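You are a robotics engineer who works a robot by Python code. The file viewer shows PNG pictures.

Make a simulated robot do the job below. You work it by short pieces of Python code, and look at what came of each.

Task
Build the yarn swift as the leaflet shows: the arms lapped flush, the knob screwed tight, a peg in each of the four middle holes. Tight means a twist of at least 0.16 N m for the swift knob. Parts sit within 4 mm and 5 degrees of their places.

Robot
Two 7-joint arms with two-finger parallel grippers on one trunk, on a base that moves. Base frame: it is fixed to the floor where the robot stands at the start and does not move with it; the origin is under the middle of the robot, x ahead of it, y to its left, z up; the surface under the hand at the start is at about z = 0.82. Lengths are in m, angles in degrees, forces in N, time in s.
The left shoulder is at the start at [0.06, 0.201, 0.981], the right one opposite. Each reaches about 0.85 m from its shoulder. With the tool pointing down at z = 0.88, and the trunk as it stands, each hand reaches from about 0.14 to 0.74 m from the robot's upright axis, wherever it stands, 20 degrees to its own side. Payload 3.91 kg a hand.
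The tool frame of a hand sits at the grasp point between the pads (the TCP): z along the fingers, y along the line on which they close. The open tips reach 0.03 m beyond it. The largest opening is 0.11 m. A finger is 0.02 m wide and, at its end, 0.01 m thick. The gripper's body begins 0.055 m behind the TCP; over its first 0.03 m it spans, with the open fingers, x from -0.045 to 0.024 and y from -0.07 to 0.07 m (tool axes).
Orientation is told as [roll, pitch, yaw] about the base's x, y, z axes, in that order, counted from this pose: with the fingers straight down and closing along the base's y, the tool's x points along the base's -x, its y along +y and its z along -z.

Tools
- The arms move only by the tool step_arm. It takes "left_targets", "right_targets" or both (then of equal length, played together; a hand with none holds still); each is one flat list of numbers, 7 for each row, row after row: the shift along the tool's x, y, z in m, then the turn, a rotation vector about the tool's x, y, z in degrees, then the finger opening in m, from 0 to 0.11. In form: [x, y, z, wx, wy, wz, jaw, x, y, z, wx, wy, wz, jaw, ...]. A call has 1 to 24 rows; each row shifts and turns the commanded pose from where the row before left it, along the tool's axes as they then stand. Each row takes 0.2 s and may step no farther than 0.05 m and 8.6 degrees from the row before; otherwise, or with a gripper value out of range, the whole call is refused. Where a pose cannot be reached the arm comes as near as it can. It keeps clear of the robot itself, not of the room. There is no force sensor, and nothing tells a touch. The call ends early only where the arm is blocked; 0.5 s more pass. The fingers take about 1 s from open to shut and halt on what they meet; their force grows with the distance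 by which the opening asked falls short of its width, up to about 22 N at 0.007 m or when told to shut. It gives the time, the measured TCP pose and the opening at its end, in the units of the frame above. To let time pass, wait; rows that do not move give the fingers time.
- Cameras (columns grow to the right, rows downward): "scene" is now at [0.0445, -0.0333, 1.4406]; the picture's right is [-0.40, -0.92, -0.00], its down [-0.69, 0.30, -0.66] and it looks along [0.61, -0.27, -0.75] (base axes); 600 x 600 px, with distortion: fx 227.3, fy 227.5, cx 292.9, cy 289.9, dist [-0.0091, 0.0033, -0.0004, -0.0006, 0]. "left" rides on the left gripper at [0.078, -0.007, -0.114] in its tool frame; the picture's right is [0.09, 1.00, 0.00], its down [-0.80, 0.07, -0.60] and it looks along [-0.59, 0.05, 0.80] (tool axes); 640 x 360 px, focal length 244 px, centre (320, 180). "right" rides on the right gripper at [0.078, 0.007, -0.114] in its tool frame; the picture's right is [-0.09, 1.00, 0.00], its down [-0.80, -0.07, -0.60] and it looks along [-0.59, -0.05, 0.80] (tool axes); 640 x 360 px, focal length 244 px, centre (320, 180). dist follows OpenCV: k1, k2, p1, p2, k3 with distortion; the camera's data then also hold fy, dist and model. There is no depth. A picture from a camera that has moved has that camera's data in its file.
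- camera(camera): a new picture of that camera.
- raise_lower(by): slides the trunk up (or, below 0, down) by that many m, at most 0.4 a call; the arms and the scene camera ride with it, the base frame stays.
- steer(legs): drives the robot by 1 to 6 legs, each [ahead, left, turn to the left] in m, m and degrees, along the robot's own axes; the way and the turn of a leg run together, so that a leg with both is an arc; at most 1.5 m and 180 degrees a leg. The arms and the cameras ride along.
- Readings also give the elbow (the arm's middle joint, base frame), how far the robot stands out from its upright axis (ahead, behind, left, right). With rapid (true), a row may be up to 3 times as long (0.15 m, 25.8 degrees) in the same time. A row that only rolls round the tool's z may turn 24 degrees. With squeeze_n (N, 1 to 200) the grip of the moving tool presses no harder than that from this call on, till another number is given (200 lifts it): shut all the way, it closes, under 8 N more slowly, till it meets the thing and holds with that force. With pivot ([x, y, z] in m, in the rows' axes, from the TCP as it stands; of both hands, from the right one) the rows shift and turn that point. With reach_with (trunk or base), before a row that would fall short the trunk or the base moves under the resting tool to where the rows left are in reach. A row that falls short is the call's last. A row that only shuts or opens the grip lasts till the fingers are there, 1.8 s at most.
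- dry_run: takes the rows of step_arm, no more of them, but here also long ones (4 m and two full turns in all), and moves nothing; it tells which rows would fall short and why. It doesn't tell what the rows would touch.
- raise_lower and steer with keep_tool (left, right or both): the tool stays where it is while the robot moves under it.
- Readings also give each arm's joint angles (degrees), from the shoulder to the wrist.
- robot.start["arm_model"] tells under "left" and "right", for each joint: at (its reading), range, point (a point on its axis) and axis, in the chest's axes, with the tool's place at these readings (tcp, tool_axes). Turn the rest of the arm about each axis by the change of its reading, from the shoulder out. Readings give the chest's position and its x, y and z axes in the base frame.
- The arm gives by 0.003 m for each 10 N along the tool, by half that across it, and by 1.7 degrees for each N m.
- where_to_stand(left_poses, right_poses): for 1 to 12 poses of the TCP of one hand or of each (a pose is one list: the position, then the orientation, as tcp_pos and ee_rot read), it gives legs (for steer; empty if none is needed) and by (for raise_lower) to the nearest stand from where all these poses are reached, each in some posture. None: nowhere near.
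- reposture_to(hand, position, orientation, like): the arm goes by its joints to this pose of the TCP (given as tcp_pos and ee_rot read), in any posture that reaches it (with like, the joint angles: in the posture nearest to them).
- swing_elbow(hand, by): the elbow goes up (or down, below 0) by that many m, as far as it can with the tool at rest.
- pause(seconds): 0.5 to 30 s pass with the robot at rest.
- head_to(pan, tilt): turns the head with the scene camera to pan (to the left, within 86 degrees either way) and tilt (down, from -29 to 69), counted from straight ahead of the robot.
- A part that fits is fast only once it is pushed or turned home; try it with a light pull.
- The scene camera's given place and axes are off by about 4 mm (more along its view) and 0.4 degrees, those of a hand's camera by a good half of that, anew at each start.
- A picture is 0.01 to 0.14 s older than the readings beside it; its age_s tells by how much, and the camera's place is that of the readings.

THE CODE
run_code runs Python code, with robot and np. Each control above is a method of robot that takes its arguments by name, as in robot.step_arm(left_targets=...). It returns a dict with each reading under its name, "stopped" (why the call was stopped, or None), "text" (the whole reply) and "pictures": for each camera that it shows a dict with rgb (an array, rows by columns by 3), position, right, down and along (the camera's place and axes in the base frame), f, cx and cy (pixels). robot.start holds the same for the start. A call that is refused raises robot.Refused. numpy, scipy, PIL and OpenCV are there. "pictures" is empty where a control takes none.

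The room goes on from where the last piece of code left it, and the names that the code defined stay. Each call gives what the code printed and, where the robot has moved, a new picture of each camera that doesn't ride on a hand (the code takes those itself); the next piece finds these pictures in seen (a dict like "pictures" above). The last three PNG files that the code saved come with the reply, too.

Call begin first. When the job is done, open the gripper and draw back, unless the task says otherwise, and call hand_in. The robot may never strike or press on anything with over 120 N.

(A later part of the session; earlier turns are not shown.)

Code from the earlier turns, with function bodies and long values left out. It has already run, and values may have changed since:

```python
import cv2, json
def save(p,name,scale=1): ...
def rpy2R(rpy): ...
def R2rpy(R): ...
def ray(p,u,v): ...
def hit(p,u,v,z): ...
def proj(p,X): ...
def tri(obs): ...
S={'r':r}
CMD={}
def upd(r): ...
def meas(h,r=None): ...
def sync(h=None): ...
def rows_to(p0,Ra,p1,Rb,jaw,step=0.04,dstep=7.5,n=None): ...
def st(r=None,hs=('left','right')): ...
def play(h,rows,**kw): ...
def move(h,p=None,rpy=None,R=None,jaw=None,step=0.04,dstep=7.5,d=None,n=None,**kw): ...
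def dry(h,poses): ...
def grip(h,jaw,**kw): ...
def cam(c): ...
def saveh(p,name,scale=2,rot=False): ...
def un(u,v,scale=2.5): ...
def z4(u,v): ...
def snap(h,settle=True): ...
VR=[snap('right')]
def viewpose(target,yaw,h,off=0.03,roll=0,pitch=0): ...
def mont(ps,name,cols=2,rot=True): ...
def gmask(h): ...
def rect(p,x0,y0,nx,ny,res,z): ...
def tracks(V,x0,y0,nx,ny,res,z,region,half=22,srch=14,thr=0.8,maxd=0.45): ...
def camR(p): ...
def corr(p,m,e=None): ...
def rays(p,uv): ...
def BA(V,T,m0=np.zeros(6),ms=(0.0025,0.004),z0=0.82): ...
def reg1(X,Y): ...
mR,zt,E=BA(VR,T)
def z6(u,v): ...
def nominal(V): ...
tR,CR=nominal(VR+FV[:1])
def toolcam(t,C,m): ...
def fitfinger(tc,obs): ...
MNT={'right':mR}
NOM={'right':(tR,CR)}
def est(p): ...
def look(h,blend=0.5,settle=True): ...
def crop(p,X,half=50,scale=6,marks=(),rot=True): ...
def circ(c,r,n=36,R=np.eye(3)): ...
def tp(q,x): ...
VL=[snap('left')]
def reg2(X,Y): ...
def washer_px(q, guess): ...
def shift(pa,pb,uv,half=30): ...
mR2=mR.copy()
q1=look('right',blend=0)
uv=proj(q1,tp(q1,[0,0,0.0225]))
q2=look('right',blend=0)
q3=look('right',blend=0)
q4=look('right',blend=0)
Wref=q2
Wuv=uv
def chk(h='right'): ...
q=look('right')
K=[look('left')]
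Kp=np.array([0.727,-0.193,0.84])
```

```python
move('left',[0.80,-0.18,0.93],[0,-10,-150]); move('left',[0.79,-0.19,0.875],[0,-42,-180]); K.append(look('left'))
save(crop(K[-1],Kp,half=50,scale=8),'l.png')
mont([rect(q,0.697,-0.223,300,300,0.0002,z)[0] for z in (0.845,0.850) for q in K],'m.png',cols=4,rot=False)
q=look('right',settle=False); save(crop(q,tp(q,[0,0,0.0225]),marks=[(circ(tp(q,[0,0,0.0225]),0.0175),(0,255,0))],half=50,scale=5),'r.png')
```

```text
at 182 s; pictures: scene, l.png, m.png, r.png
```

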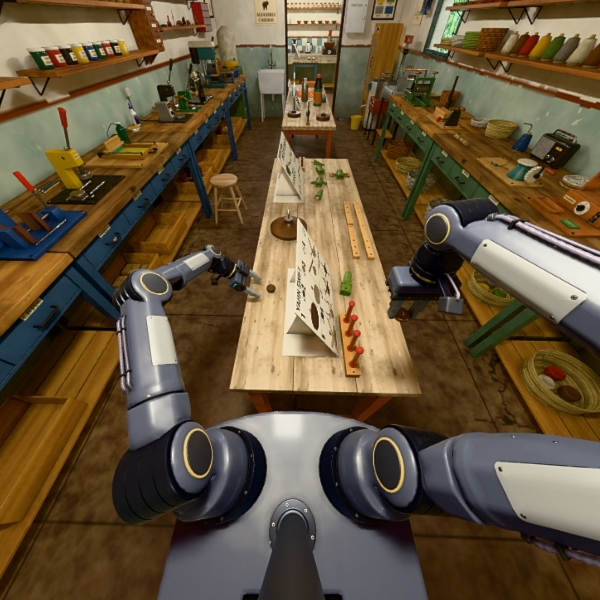

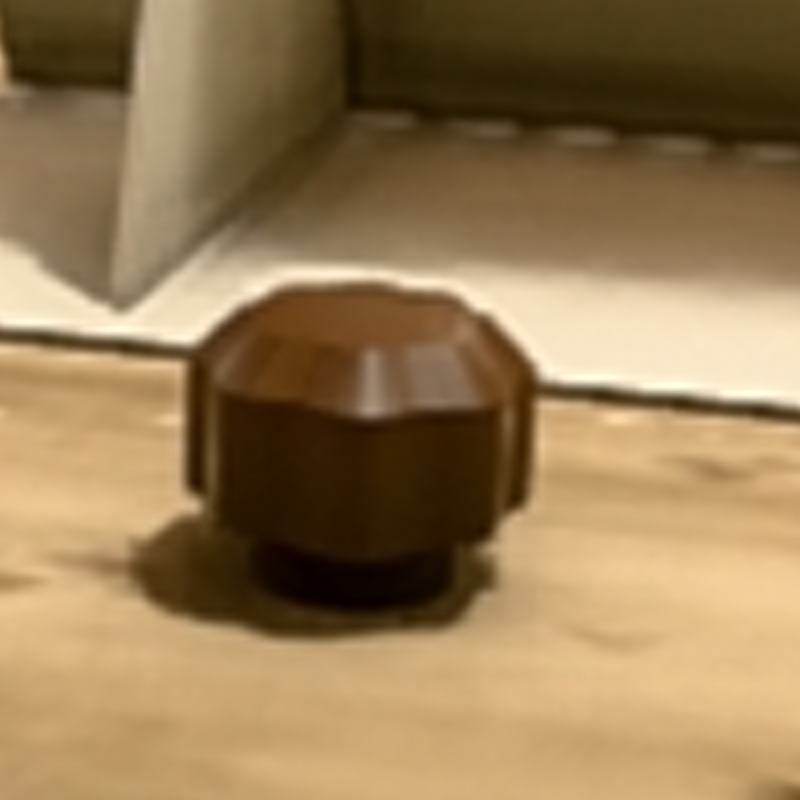

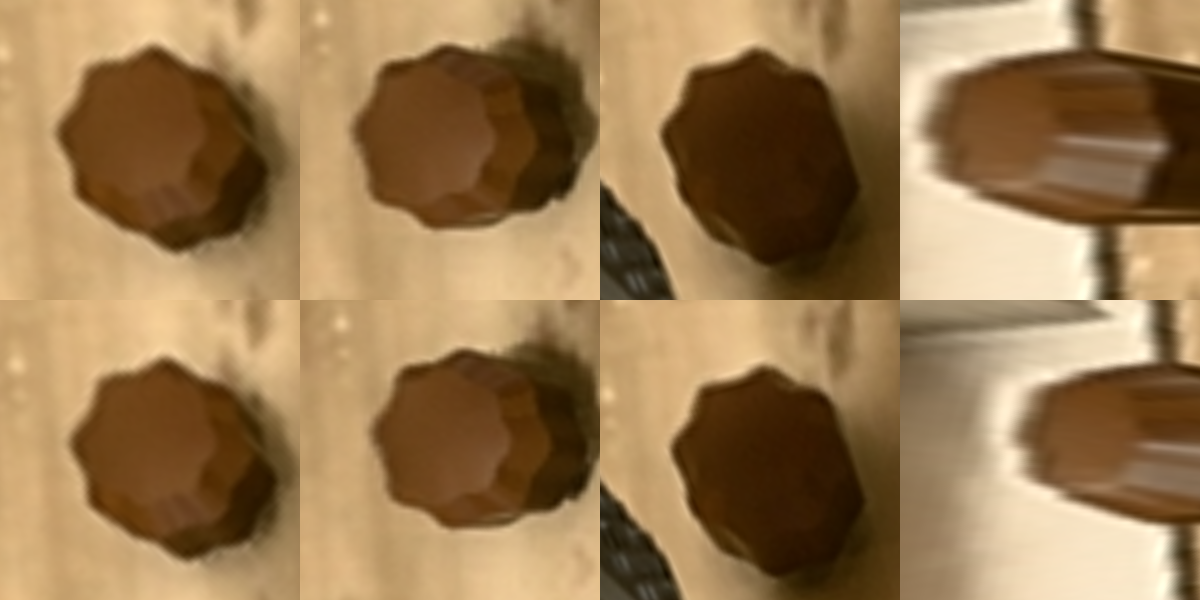

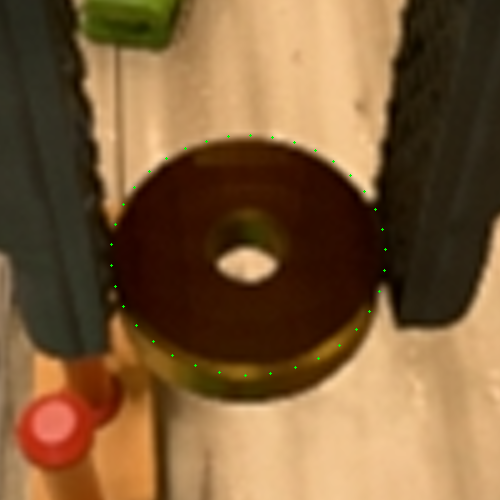

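```python
def uncrop(p,X,half,scale,a,b):
    u,v=proj(p,X); u0,v0=int(round(u))-half,int(round(v))-half; N=2*half*scale
    a,b=N-1-a,N-1-b
    return np.array([(a+0.5)/scale+u0-0.5,(b+0.5)/scale+v0-0.5])
def knobsil(q,X):
    u,v=proj(q,X); g=q['rgb'].astype(float)
    return g
def knobpts(c,ph,R=0.018,Rt=0.0128,z1=0.009,z2=0.023,z3=0.029):
    a=np.radians(ph+45*np.arange(8)); 
    return np.vstack([np.c_[c[0]+r*np.cos(a),c[1]+r*np.sin(a),np.full(8,c[2]+z)] for r,z in [(R,z1),(R,z2),(Rt,z3)]])
c=np.array([0.7255,-0.195,0.82])
mont([crop(q,Kp,half=32,scale=10,marks=[(knobpts(c,0),(0,255,0)),(circ(c,0.0105,16),(0,160,255))]) for q in K],'m.png',cols=2,rot=False)
```

```text
at 182 s; pictures: m.png
```

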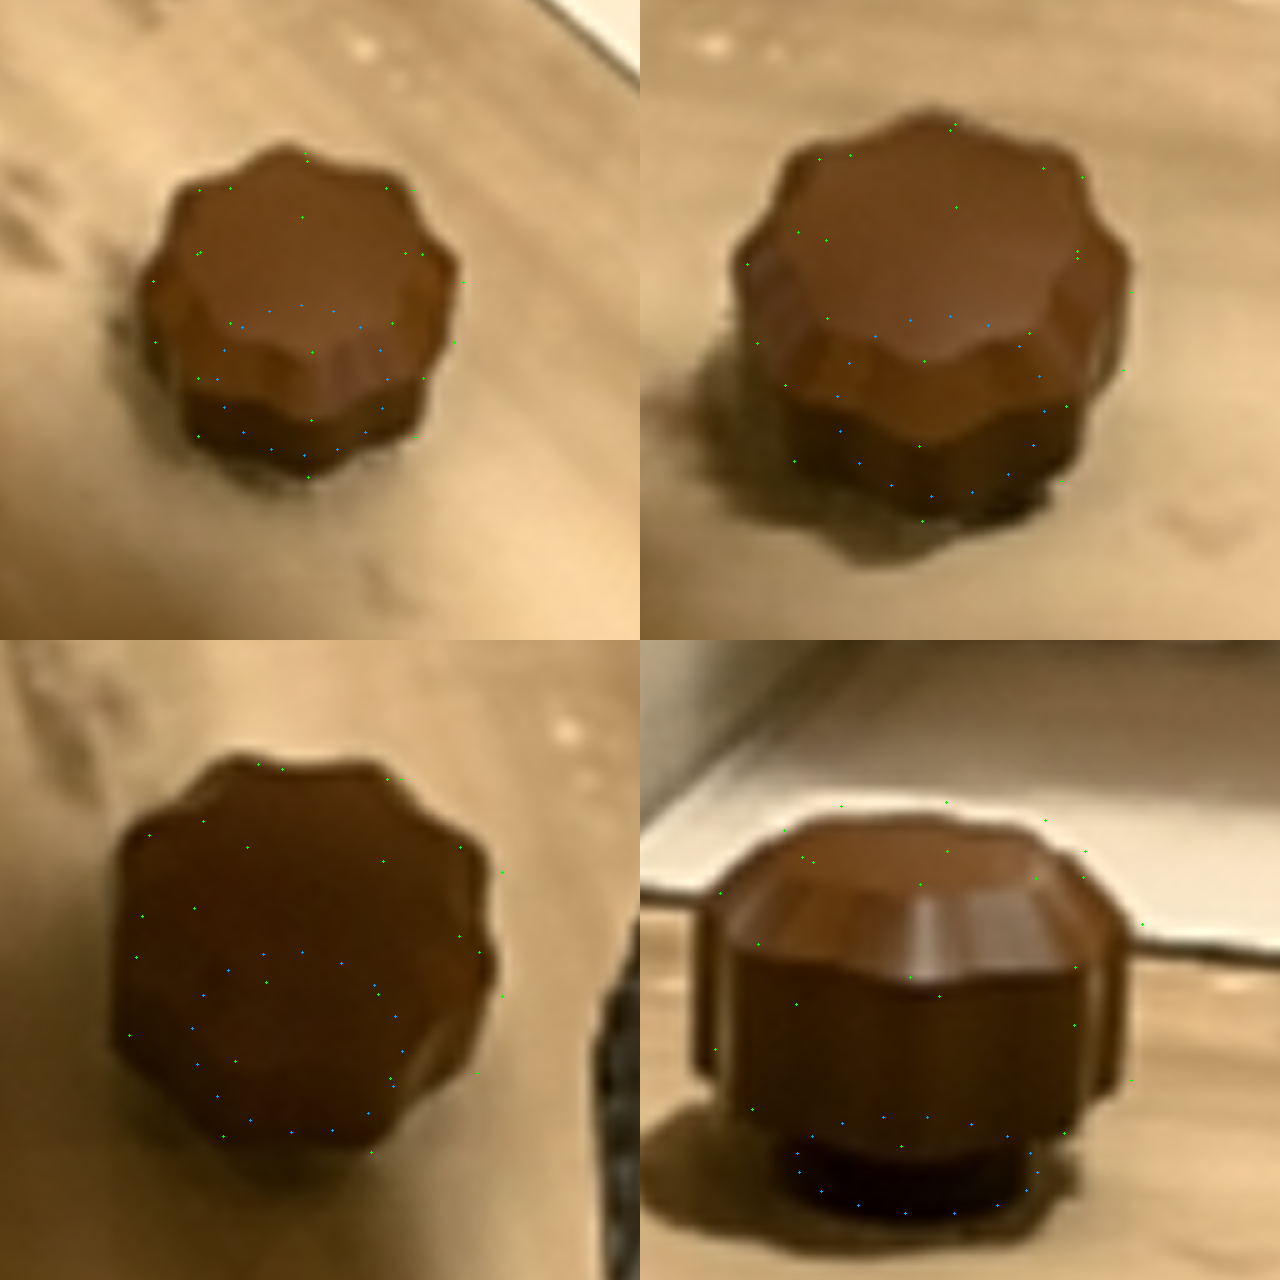

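```python
Kc=np.array([0.7252,-0.1958,0.82])
move('left',[0.78,-0.19,0.92],[0,-10,-165],jaw=0.06)
move('left',[Kc[0],Kc[1],0.905],[0,0,-153.5],step=0.02); q1=look('left'); print(q1['tcp'],S['r']['left_elbow'])
move('left',[Kc[0],Kc[1],0.8555],[0,0,-153.5],step=0.012); q2=look('left'); print(q2['tcp'],S['r']['left_elbow'])
kp=lambda c,ph: knobpts(c,ph,R=0.0185,Rt=0.013,z1=0.008,z2=0.0225,z3=0.028)
mont([crop(q,Kp,half=60,scale=6,marks=[(kp(Kc,4),(0,255,0))]) for q in (q1,q2)],'m.png',cols=2,rot=False)
```

```text
[ 0.7234 -0.1975  0.9057] [0.8169, 0.084, 1.2177]
[ 0.7243 -0.1961  0.8559] [0.812, 0.0789, 1.1941]
at 188 s; pictures: scene, m.png
```

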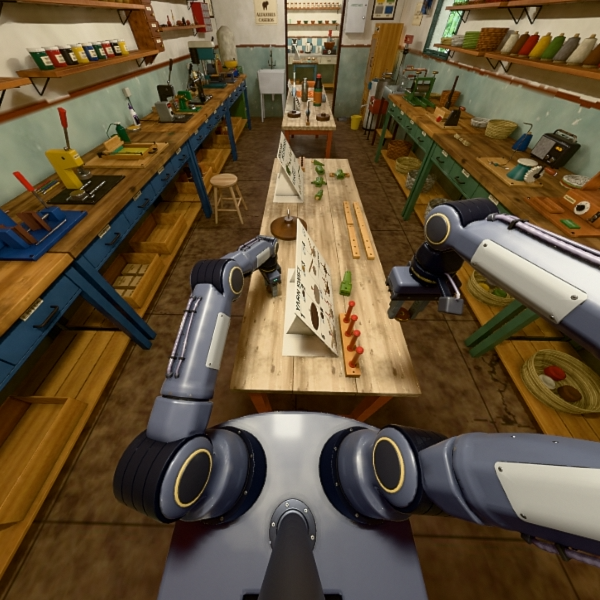

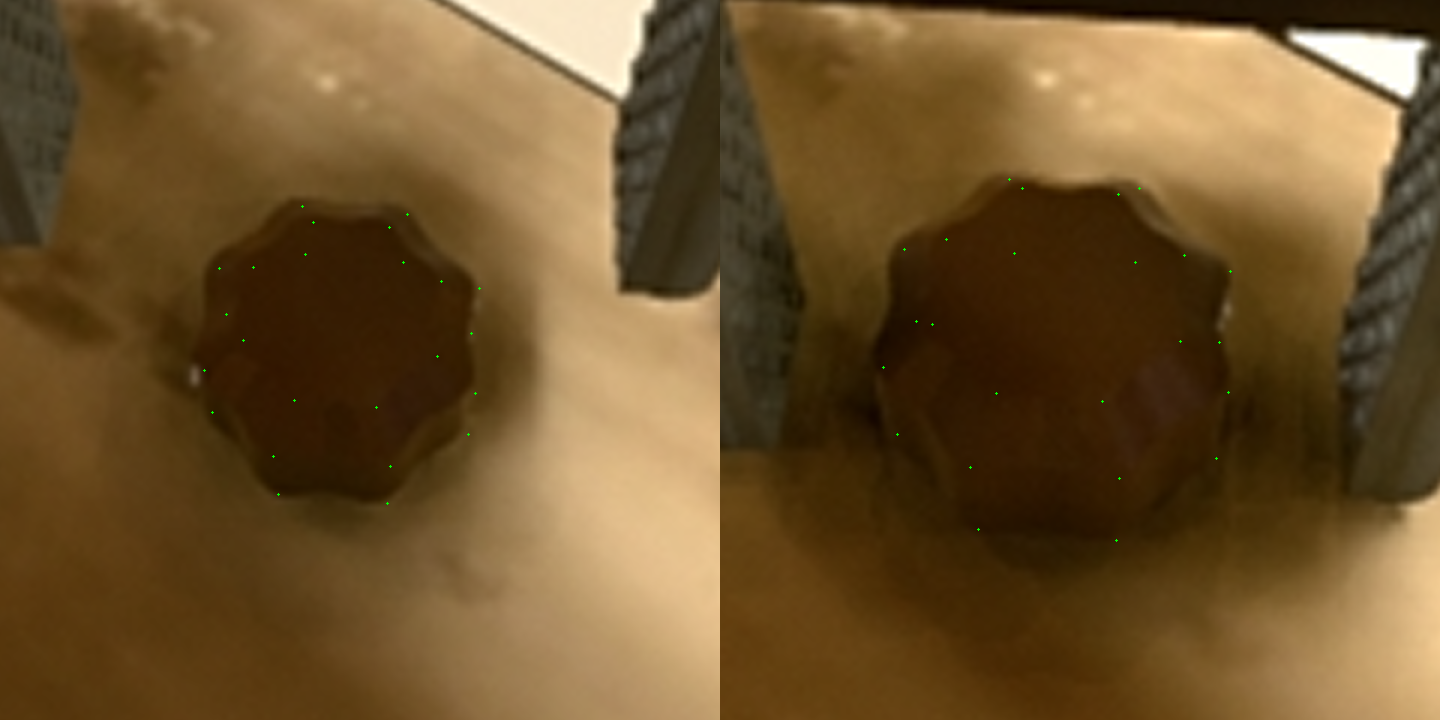

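```python
move('left',[Kc[0],Kc[1]-0.0005,0.855])
grip('left',0.042); grip('left',0.0); k1=look('left',blend=0); print(k1['open'],k1['tcp'])
move('left',d=[0,0,0.015],step=0.005); k2=look('left'); print(k2['open'])
Kin=np.array([0,0,0.035])
def kmarks(q,c=Kin):
    P=kp([0,0,0],22.5); P=np.c_[P[:,0]+c[0],P[:,1]+c[1],c[2]-P[:,2]]; return q['tcp']+P@q['R'].T
mont([crop(q,tp(q,[0,0,0.02]),half=50,scale=6,marks=[(kmarks(q),(0,255,0))]) for q in (k1,k2)],'m.png',cols=2,rot=False)
chk('left')
move('left',[0.78,-0.15,0.95],[0,0,-140],step=0.02); chk('left')
move('left',[0.81,0.0,1.12],[0,0,-110],step=0.025); chk('left')
move('left',[0.84,0.12,1.17],[0,0,-93],step=0.025); chk('left'); chk('right')
```

```text
0.0346 [ 0.7258 -0.1962  0.8562]
0.0346
left open 0.0346 [0.7267, -0.1977, 0.8682]
left open 0.0346 [0.7809, -0.1487, 0.9503]
left open 0.0346 [0.8112, 0.0005, 1.1202]
left open 0.0346 [0.8427, 0.1218, 1.1706]
right open 0.035 [0.4109, 0.1531, 1.1669]
at 199 s; pictures: scene, m.png
```

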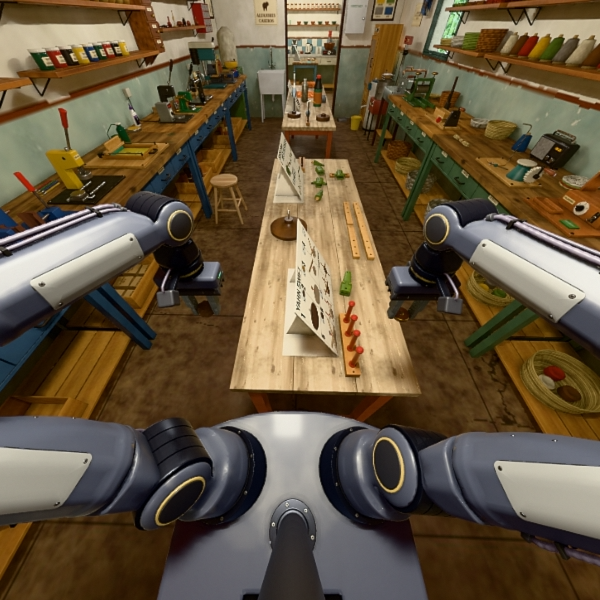

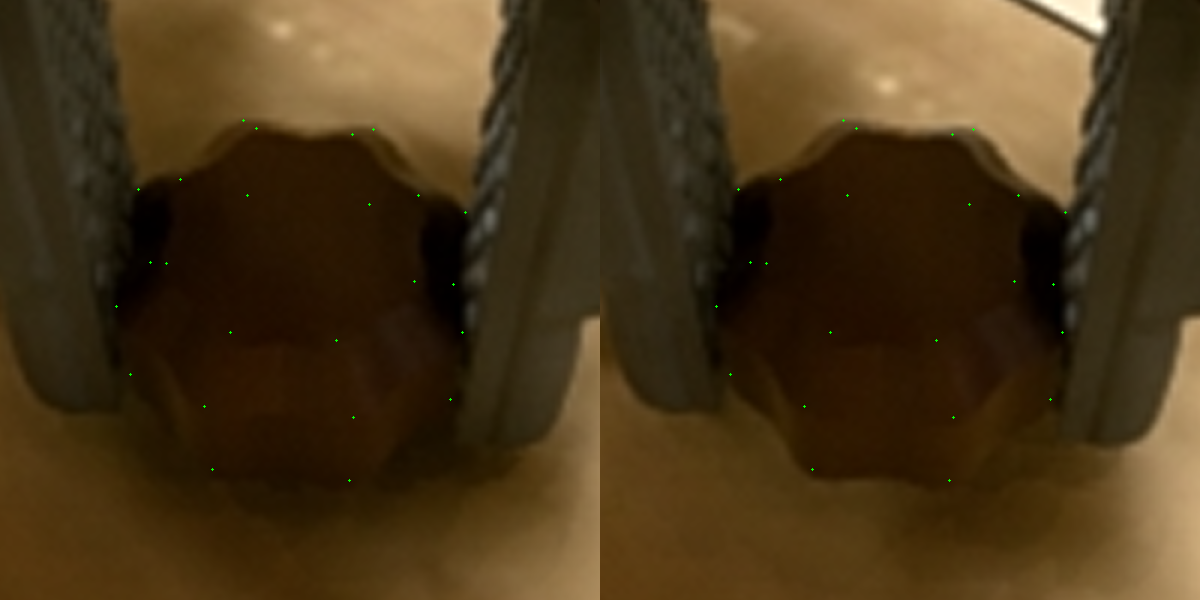

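```python
def goto(x,y,hd,**kw):
    X,Y,H=S['r']['robot x, y, heading']; a=np.radians(H); d=np.array([x-X,y-Y])
    leg=[float(d@[np.cos(a),np.sin(a)]),float(d@[-np.sin(a),np.cos(a)]),0.0]
    legs=[leg] if np.linalg.norm(d)>0.004 else []
    if abs(hd-H)>0.7: legs.append([0,0,float(hd-H)])
    r=upd(robot.steer(legs=legs,**kw)); sync(); print(r['stopped'],r['robot x, y, heading'],r['left_opening'],r['right_opening']); return r
r=goto(0.68,0.73,-4)
if not r['stopped']: r=goto(0.33,0.69,-4)
if not r['stopped']: r=goto(-0.09,0.61,-4)
if not r['stopped']: r=goto(-0.135,-0.05,-4)
```

```text
None [0.6801, 0.7323, -6.0] 0.0346 0.035
None [0.3272, 0.6937, -4.7] 0.0346 0.035
None [-0.0877, 0.6111, -3.6] 0.0346 0.035
None [-0.1416, -0.0531, -4.4] 0.0346 0.035
at 213 s; pictures: scene
```

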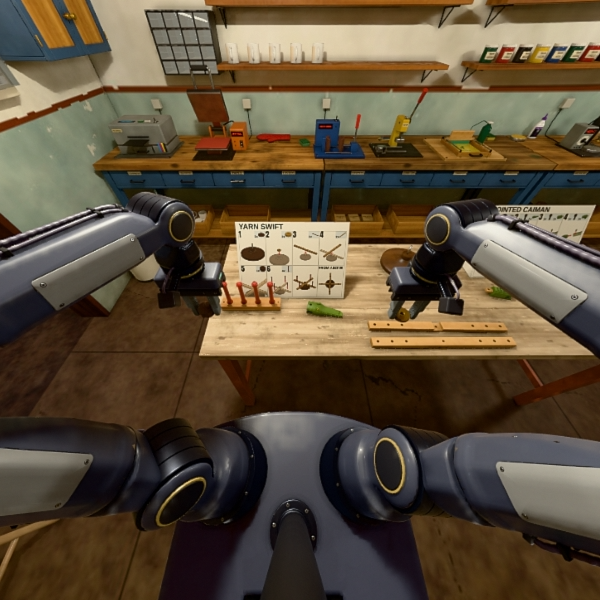

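```python
def w2r(P,pose):
    X,Y,H=pose; a=np.radians(H); d=np.array(P[:2])-[X,Y]; return np.array([d@[np.cos(a),np.sin(a)],d@[-np.sin(a),np.cos(a)],P[2]])
def r2w(P,pose=None):
    X,Y,H=pose or S['r']['robot x, y, heading']; a=np.radians(H); return np.array([X+P[0]*np.cos(a)-P[1]*np.sin(a),Y+P[0]*np.sin(a)+P[1]*np.cos(a),P[2]])
ims=[]
for p,pose in [(VR[3],(0.8041,0.5182,-93.7)),(VL[3],(0.6664,0.4658,-92.9))]:
    im=cv2.resize(p['rgb'],None,fx=2,fy=2,interpolation=cv2.INTER_CUBIC); im=np.clip(255*(im/255.)**0.6,0,255).astype(np.uint8)
    for xx,col in [(0.15,(255,0,0)),(0.2,(0,255,0)),(0.25,(0,200,255))]:
        for z in np.arange(0.6,1.0,0.02):
            a=proj(p,r2w([xx,0,z],pose))*2+0.5
            if np.all(np.abs(a)<3000): cv2.circle(im,(int(a[0]),int(a[1])),5 if abs(z-0.82)<1e-3 else 2,col,-1)
    ims.append(im)
mont(ims[:1]+ims[1:],'m.png',cols=1,rot=False)
```

```text
at 213 s; pictures: m.png
```

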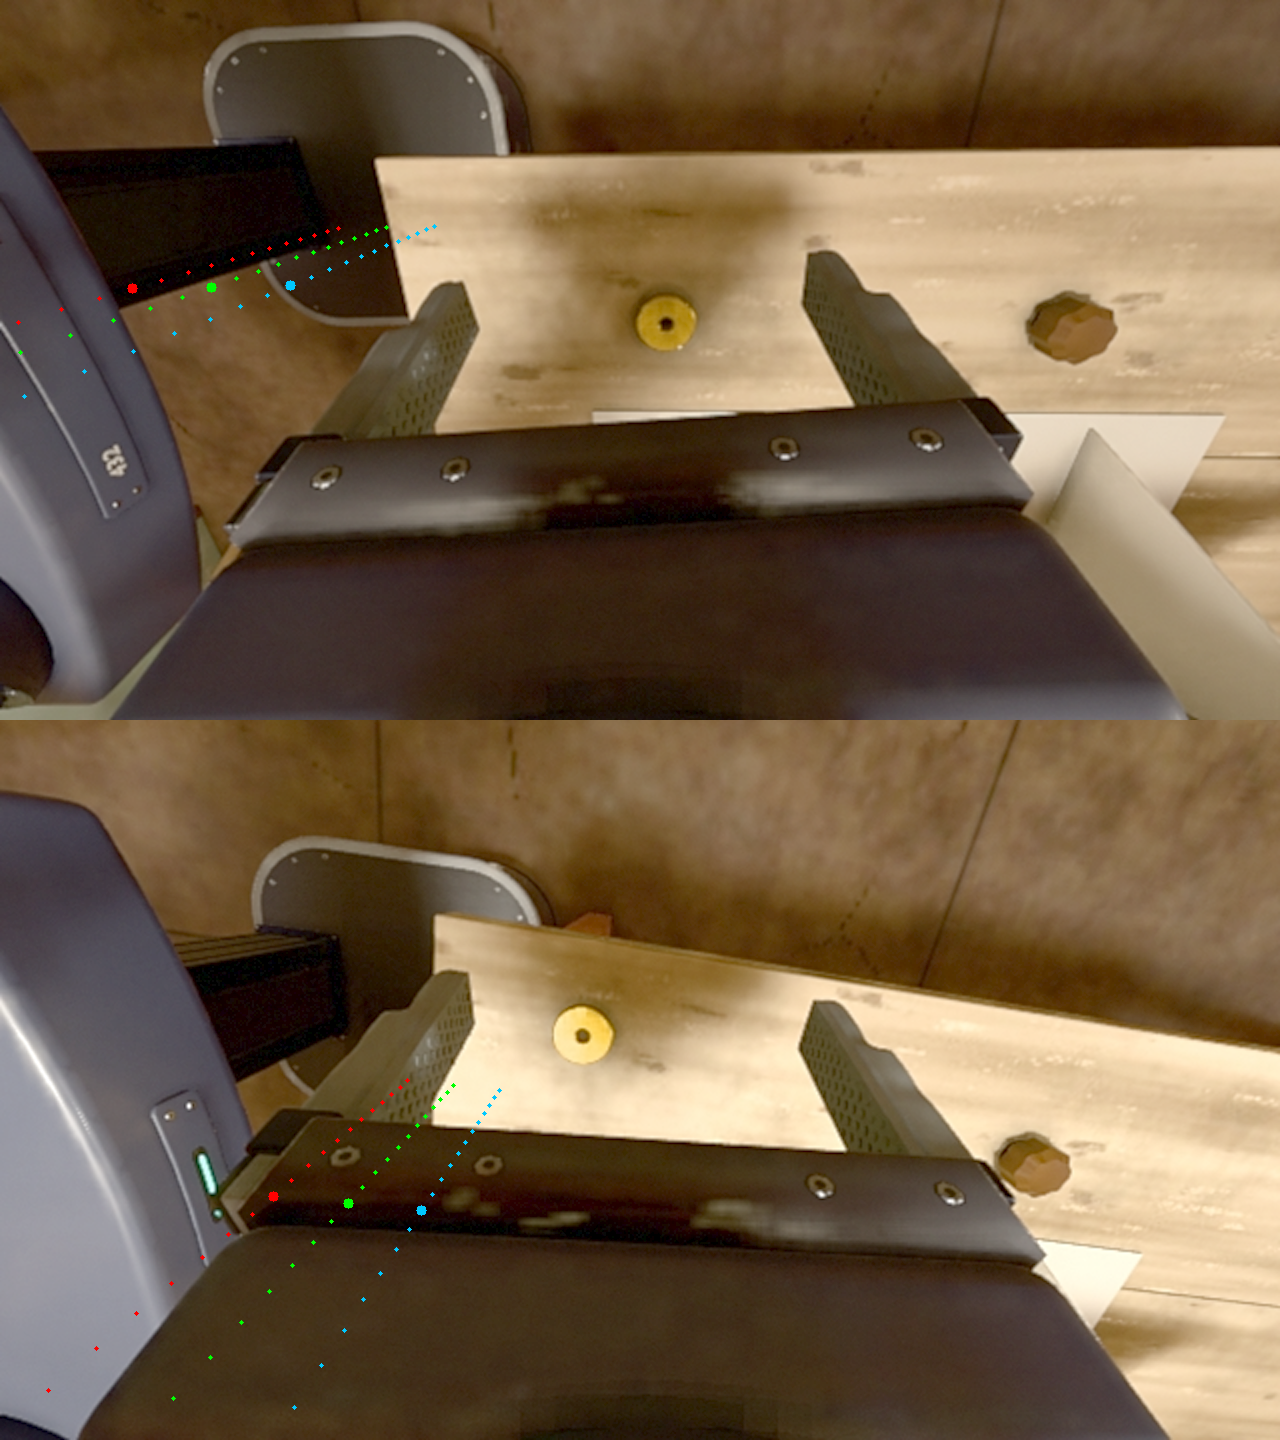

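```python
r=goto(-0.17,-0.575,-4.2)
if not r['stopped']: r=goto(-0.012,-0.585,-4.2)
st()
sc=cam('scene'); save(np.ascontiguousarray(sc['rgb'][200:430,150:450]),'s.png',4)
```

```text
None [-0.1684, -0.5877, -4.3] 0.0346 0.035
None [-0.0183, -0.5834, -4.1] 0.0346 0.035
left [0.3358, -0.4212, 1.1689] [-0.2, 0.3, -4.4] open 0.0346 q [-41.3, -1.0, -20.8, 106.6, -19.0, 82.2, 24.5] | cmd-meas mm [0. 0. 0.]
right [0.2952, -0.851, 1.1648] [0.1, -0.2, -4.6] open 0.035 q [4.4, -5.5, 15.0, 108.1, -18.5, 81.2, 14.3] | cmd-meas mm [0. 0. 0.]
at 218 s; pictures: scene, s.png
```

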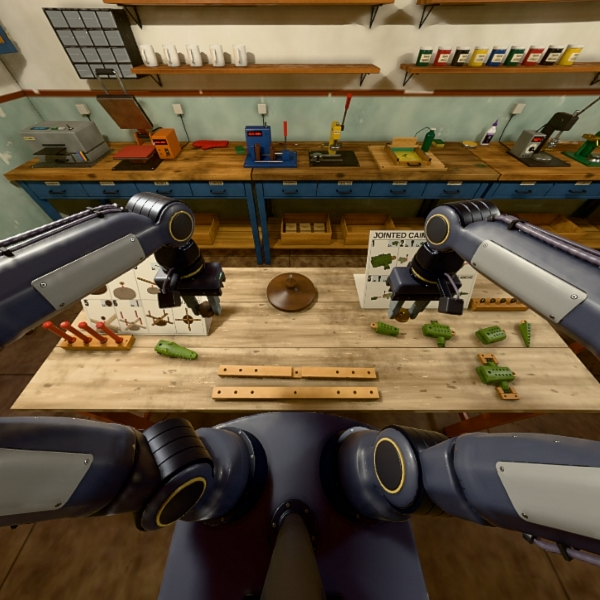

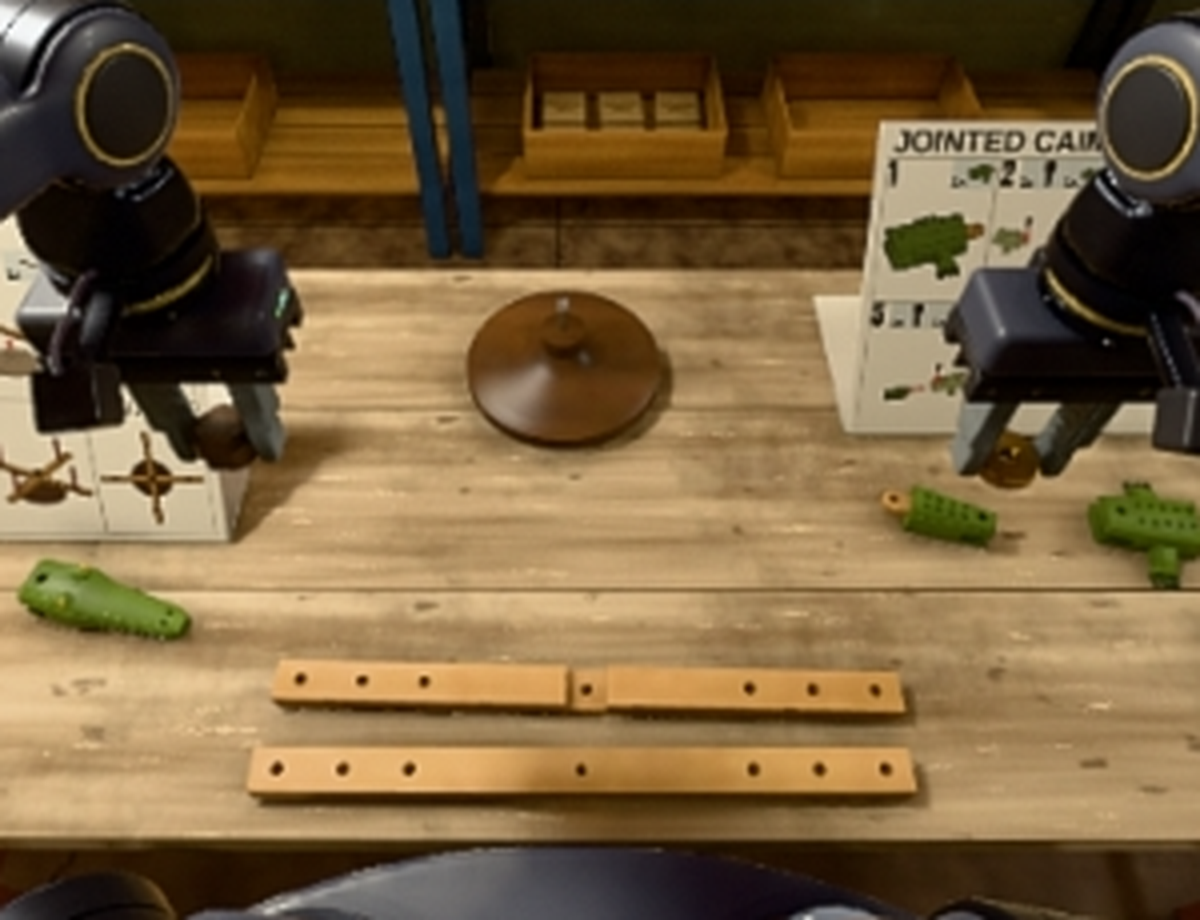

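```python
Sp=np.array([0.633,-0.633,0.90])
SV=[]
move('right',[0.45,-0.76,1.05],[0,0,20],step=0.03); 
move('right',[0.585,-0.68,0.99],[0,-15,45],step=0.03); SV.append(look('right')); chk()
move('left',[0.45,-0.50,1.02],[0,-20,-30],step=0.03); 
move('right',[0.56,-0.73,0.95],[0,-35,50],step=0.03); SV.append(look('right')); chk()
move('left',[0.55,-0.565,0.94],[0,-40,-40],step=0.03); SV.append(look('left')); chk('left')
print(S['r']['left_elbow'],S['r']['right_elbow'])
mont([crop(q,Sp,half=70,scale=4) for q in SV],'m.png',cols=3,rot=False)
```

```text
right open 0.035 [0.5842, -0.6799, 0.9912]
right open 0.035 [0.5597, -0.7314, 0.9505]
left open 0.0346 [0.5506, -0.5633, 0.9393]
[0.2959, -0.3535, 1.3372] [0.2567, -0.9682, 1.2756]
at 228 s; pictures: scene, m.png
```

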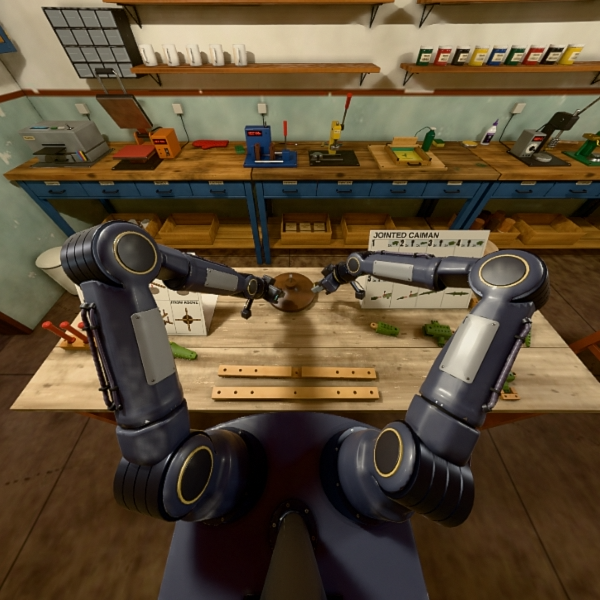

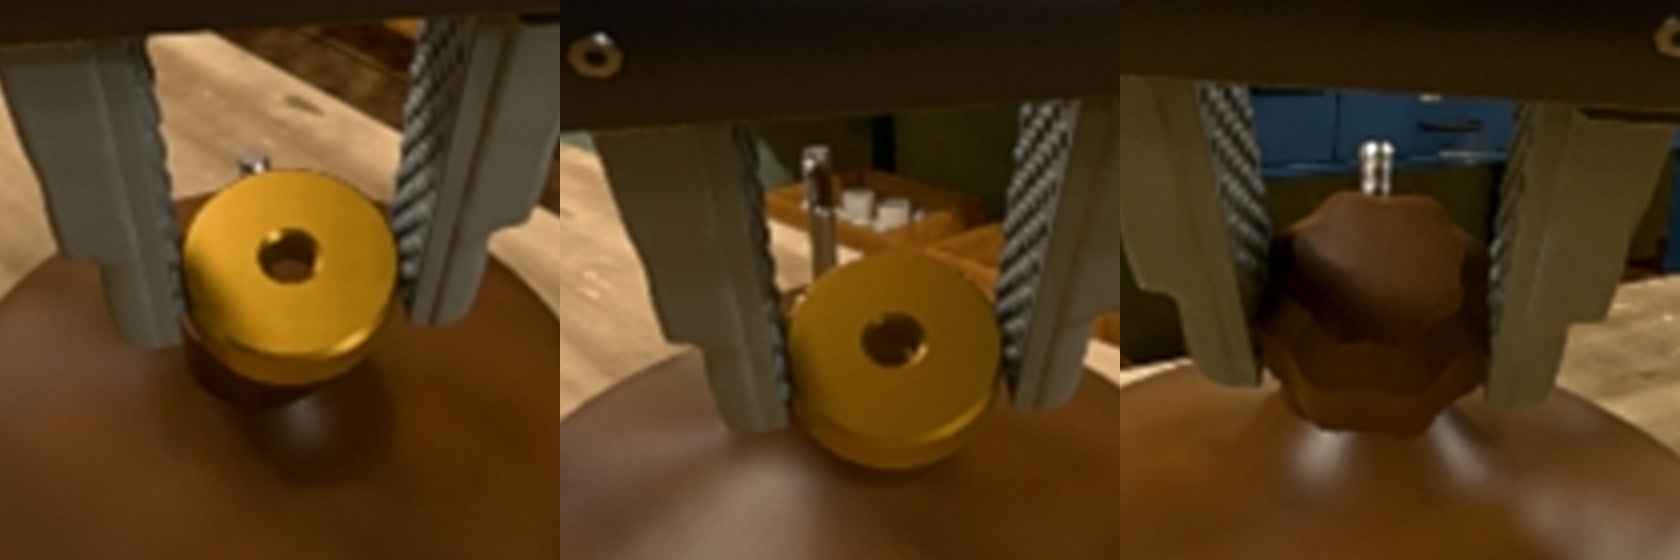

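```python
obs=[(q,*uncrop(q,Sp,70,4,*uv)) for q,uv in zip(SV,[(255,161),(257,150),(257,143)])]
X,res=tri(obs); print(X,res)
Sp=np.array([X[0],X[1],0.90])
move('left',[0.57,-0.565,0.99],[0,-58,-42],step=0.03); SV.append(look('left')); chk('left')
move('right',[0.575,-0.71,1.0],[0,-55,50],step=0.03); SV.append(look('right')); chk()
mont([crop(q,Sp,half=60,scale=6) for q in SV[3:]],'m.png',cols=2,rot=False)
```

```text
[ 0.6347 -0.6259  0.9351] [array([-0.1,  0.9]), array([ 0.1, -0.1]), array([-0.5, -0.6])]
left open 0.0346 [0.5703, -0.566, 0.9902]
right open 0.035 [0.575, -0.7101, 0.9987]
at 231 s; pictures: scene, m.png
```

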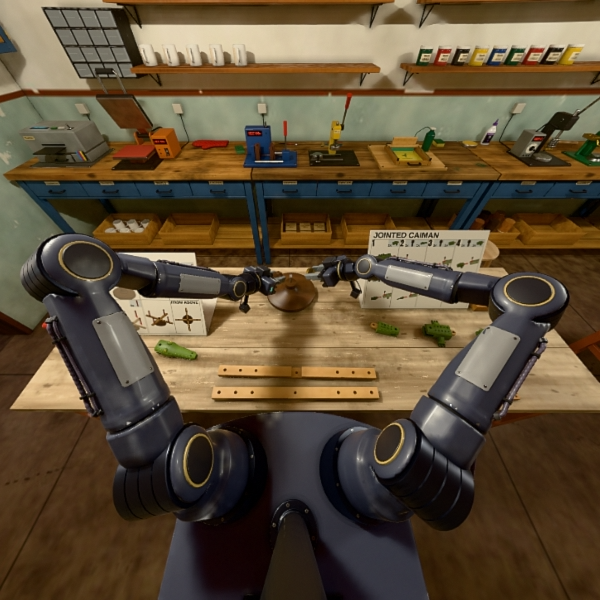

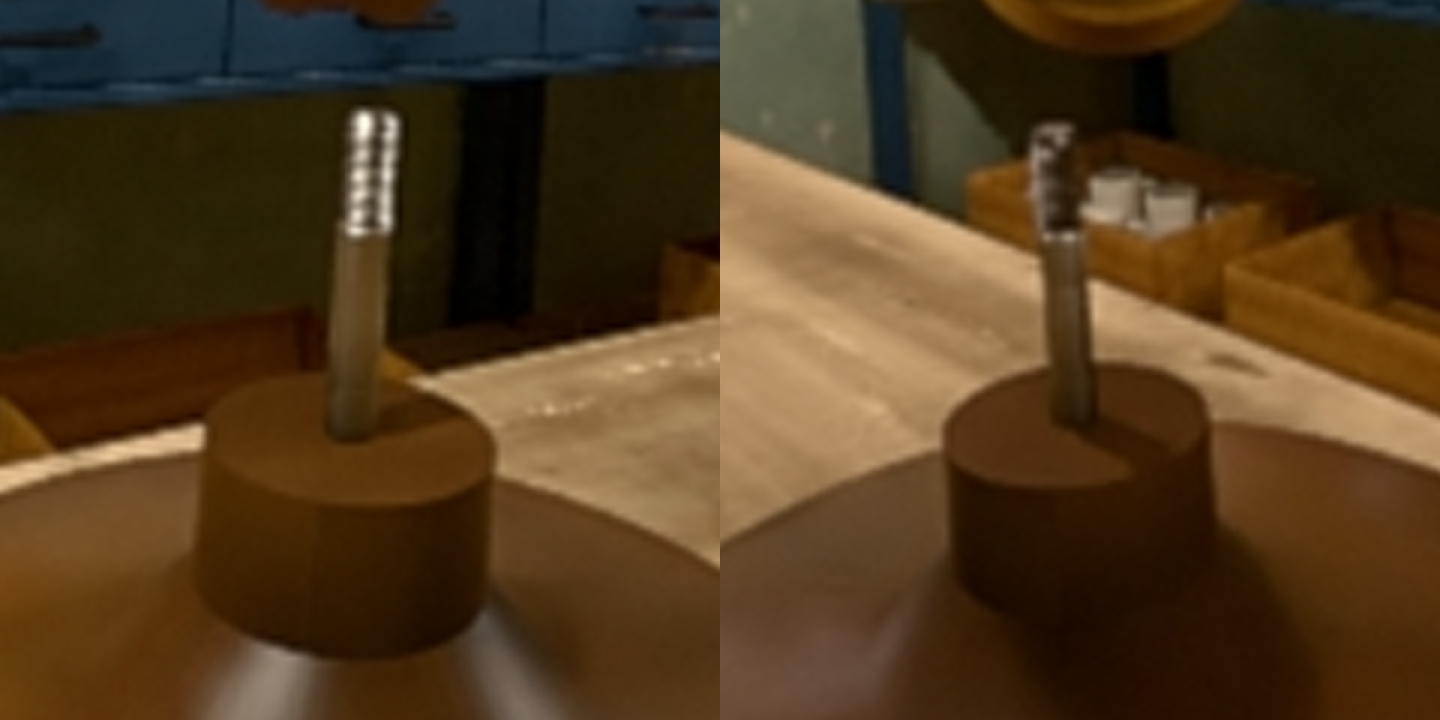

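```python
a,b=SV[3],SV[4]
def U(q,uv,X=None,half=60,scale=6): return uncrop(q,Sp if X is None else X,half,scale,*uv)
for n,ua,ub in [('tip',(376,112),(333,128)),('thread end',(364,232),(343,234)),('foot',(352,430),(355,417))]:
    print(n,tri([(a,*U(a,ua)),(b,*U(b,ub))]))
print(tri(obs+[(a,*U(a,(376,112))),(b,*U(b,(333,128)))]))
c=np.array([0.6347,-0.6259,0.887])
mont([crop(q,Sp,half=60,scale=6,marks=[(circ(c,0.0225),(0,255,0)),(circ(c,0.004,8),(0,255,0)),(circ([c[0],c[1],0.935],0.004,8),(255,0,0))]) for q in SV[3:]],'m.png',cols=2,rot=False)
```

```text
tip (array([ 0.634 , -0.626 ,  0.9366]), [array([0., 0.]), array([ 0., -0.])])
thread end (array([ 0.6346, -0.6256,  0.919 ]), [array([0.1, 0.3]), array([ 0.1, -0.3])])
foot (array([ 0.6342, -0.6257,  0.89  ]), [array([-0. , -0.1]), array([-0. ,  0.1])])
(array([ 0.6343, -0.6261,  0.9358]), [array([0.1, 1.2]), array([0.3, 0.4]), array([-0.8,  0. ]), array([ 0.2, -0.8]), array([-0.4, -0.8])])
at 231 s; pictures: m.png
```

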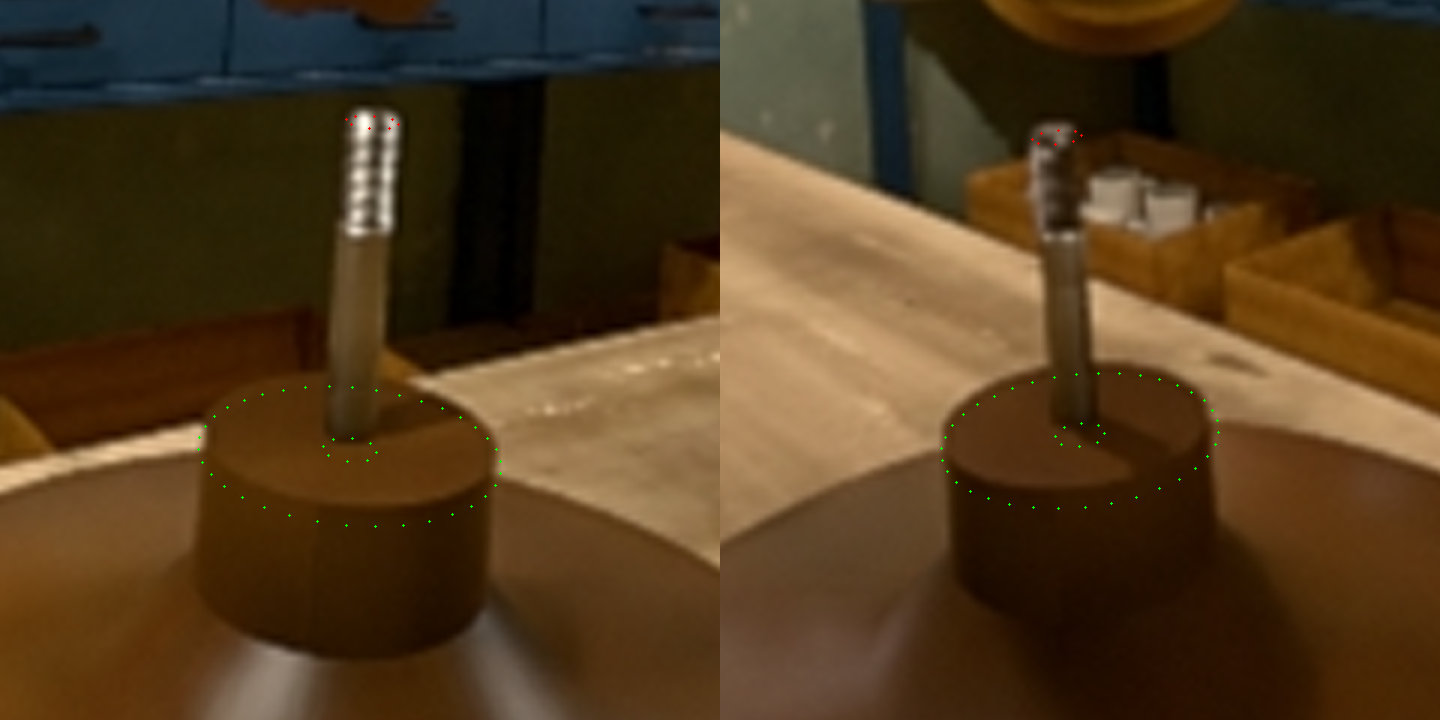

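```python
SX=np.array([0.6343,-0.6259]); ZT=0.936; ZH=0.890
move('left',[0.53,-0.53,0.985],[0,-58,-43],step=0.03)
move('right',[0.60,-0.66,1.01],[0,-15,45],step=0.03)
move('right',[SX[0],SX[1],0.99],[0,0,45],step=0.02); q=look('right'); print(q['tcp'],S['r']['right_joint angles'])
move('right',[SX[0],SX[1],0.9715],[0,0,45],step=0.008); q=look('right'); print(q['tcp'],R2rpy(q['R']))
ql=look('left',settle=False)
tip=np.array([SX[0],SX[1],ZT])
def wm(q): return [(circ(tp(q,[0,0,0.0225]),0.018),(0,255,0)),(circ(tp(q,[0,0,0.0303]),0.018),(0,160,255)),(circ(tip,0.004,8),(255,0,0))]
mont([crop(q,tip,half=45,scale=8,marks=wm(q)),crop(ql,tip,half=36,scale=10,marks=wm(q))],'m.png',cols=2,rot=False)
```

```text
[ 0.6341 -0.6247  0.9917] [-17.7, 76.1, 18.2, 26.9, -36.2, 87.5, -21.2]
[ 0.6346 -0.6261  0.973 ] [-0.1303  0.158  45.0137]
at 237 s; pictures: scene, m.png
```

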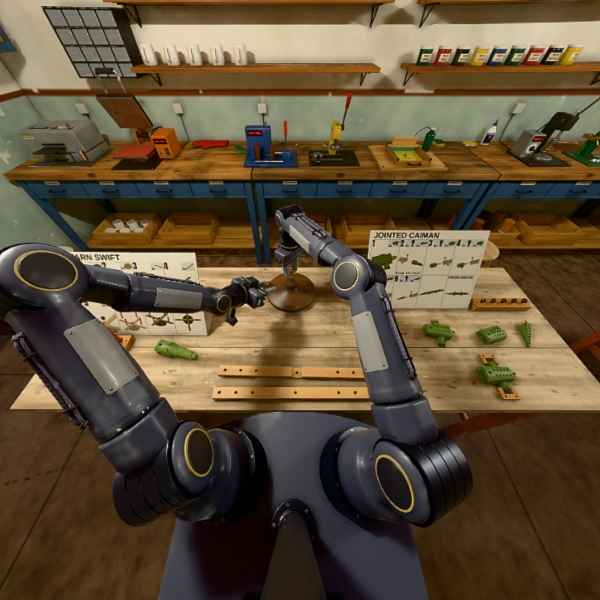

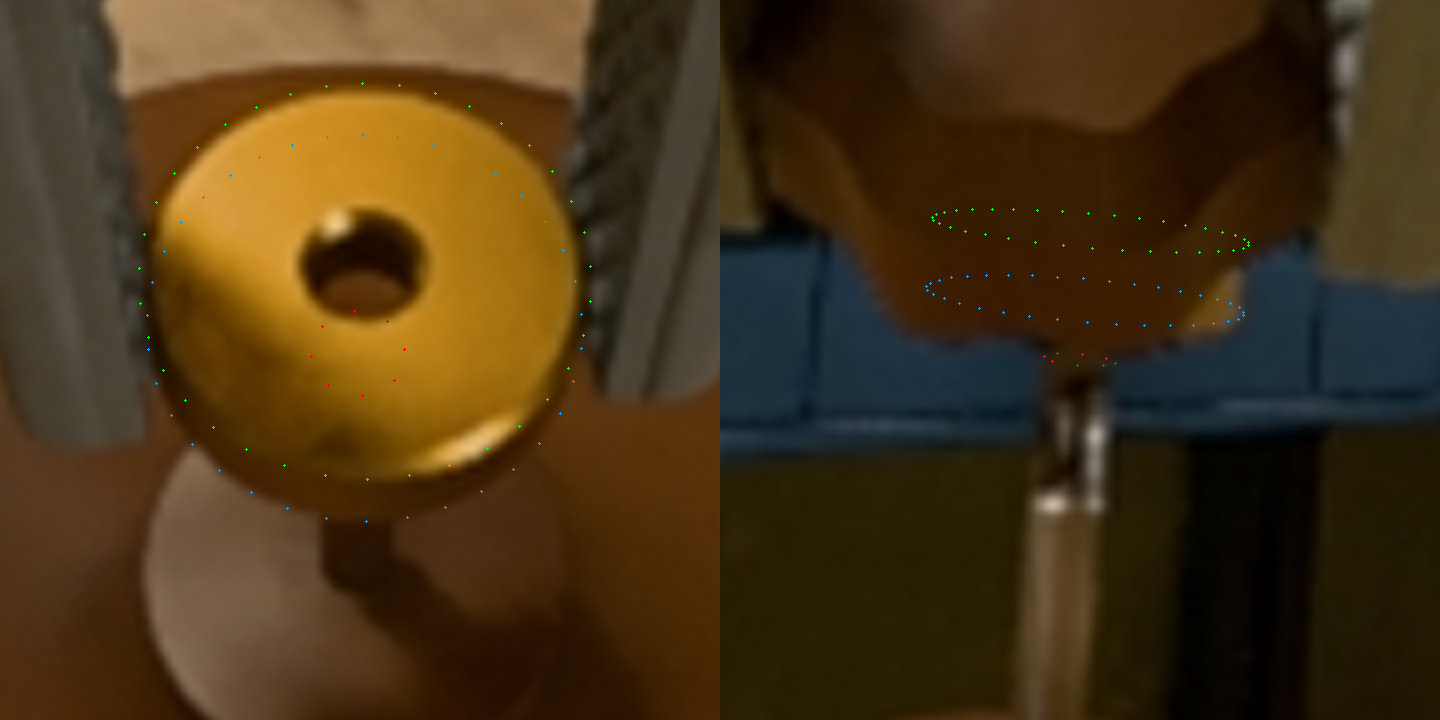

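```python
def campose(h,campos,target,yaw_off=0,ang=20,):
    # tool pose putting the camera at campos with target seen 'ang' degrees from the tool's z (towards the fingers), yaw_off degrees to the side
    d=np.array(target)-np.array(campos); az=np.degrees(np.arctan2(d[1],d[0])); el=np.degrees(np.arctan2(np.hypot(d[0],d[1]),-d[2]))
    R=rpy2R([0,-(el-ang),az+yaw_off]); t,C=NOM[h]
    return np.array(campos)-R@t,R
print(ql['position'])
P,Rr=campose('left',[0.455,-0.465,0.985],tip,ang=12); print(P,R2rpy(Rr))
move('left',P,R=Rr); ql=look('left'); q=look('right',settle=False,blend=0)
hub=lambda: [(circ([SX[0],SX[1],ZH],0.022),(255,0,255)),(circ([SX[0],SX[1],ZH],0.004,8),(255,0,255))]
mont([crop(q,tip-[0,0,0.015],half=45,scale=8,marks=wm(q)+hub()),crop(ql,tip,half=36,scale=10,marks=wm(q)+hub())],'m.png',cols=2,rot=False)
```

```text
[ 0.424  -0.4414  0.9801]
[ 0.5609 -0.55    1.0116] [  0.     -66.5031 -41.9041]
at 238 s; pictures: scene, m.png
```

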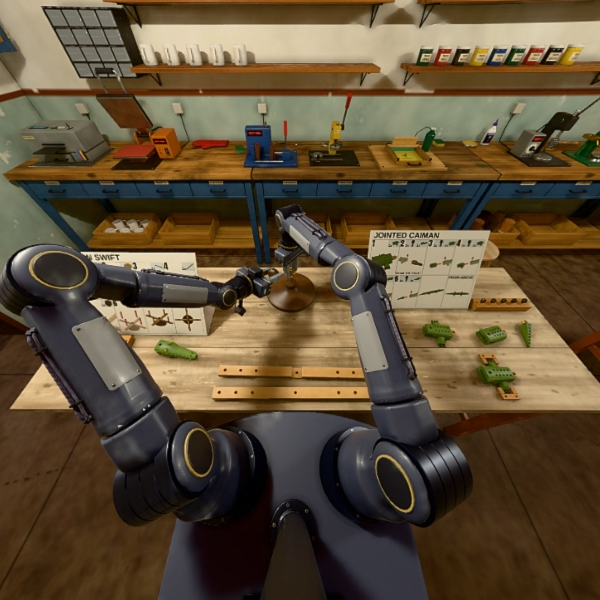

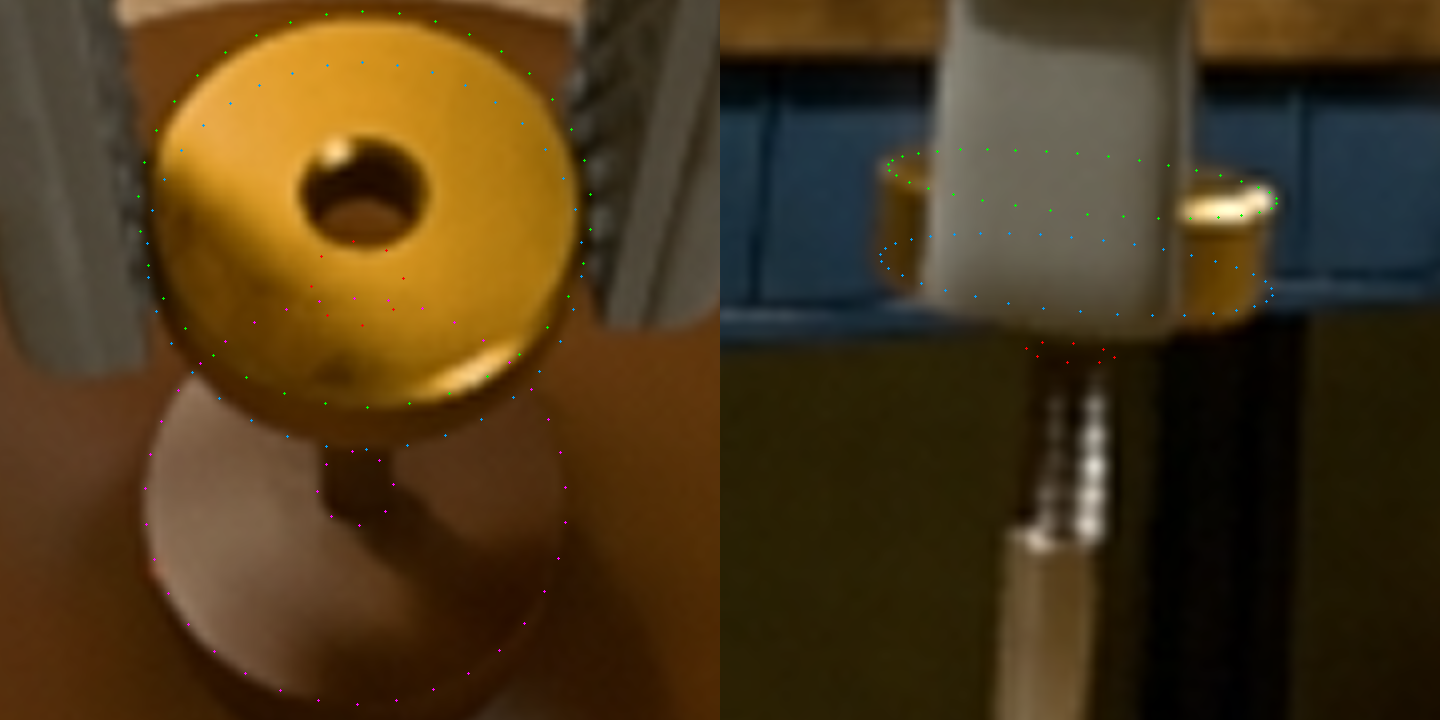

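```python
move('left',d=[-0.04,0.036,0.0])
Wref=q; Wuv=proj(q,tp(q,[0,0,0.0225]))
move('right',d=[-0.0003,0.0003,0])
Q=[]
for dz in [0.005,0.003,0.003,0.003]:
    move('right',d=[0,0,-dz],step=0.002); q=look('right',blend=0); Q.append(q)
    print(np.round(CMD['right'][0],4),q['tcp'],q['open'])
mont([crop(q,tp(q,[0,0,0.0225]),half=40,scale=6,marks=wm(q)) for q in Q],'m.png',cols=2,rot=False)
```

```text
[ 0.6342 -0.6257  0.9673] [ 0.6346 -0.6263  0.9657] 0.035
[ 0.6342 -0.6257  0.9643] [ 0.634  -0.6263  0.9647] 0.035
[ 0.6342 -0.6257  0.9613] [ 0.6342 -0.6259  0.9596] 0.035
[ 0.6342 -0.6257  0.9583] [ 0.6348 -0.6265  0.9563] 0.035
at 245 s; pictures: scene, m.png
```

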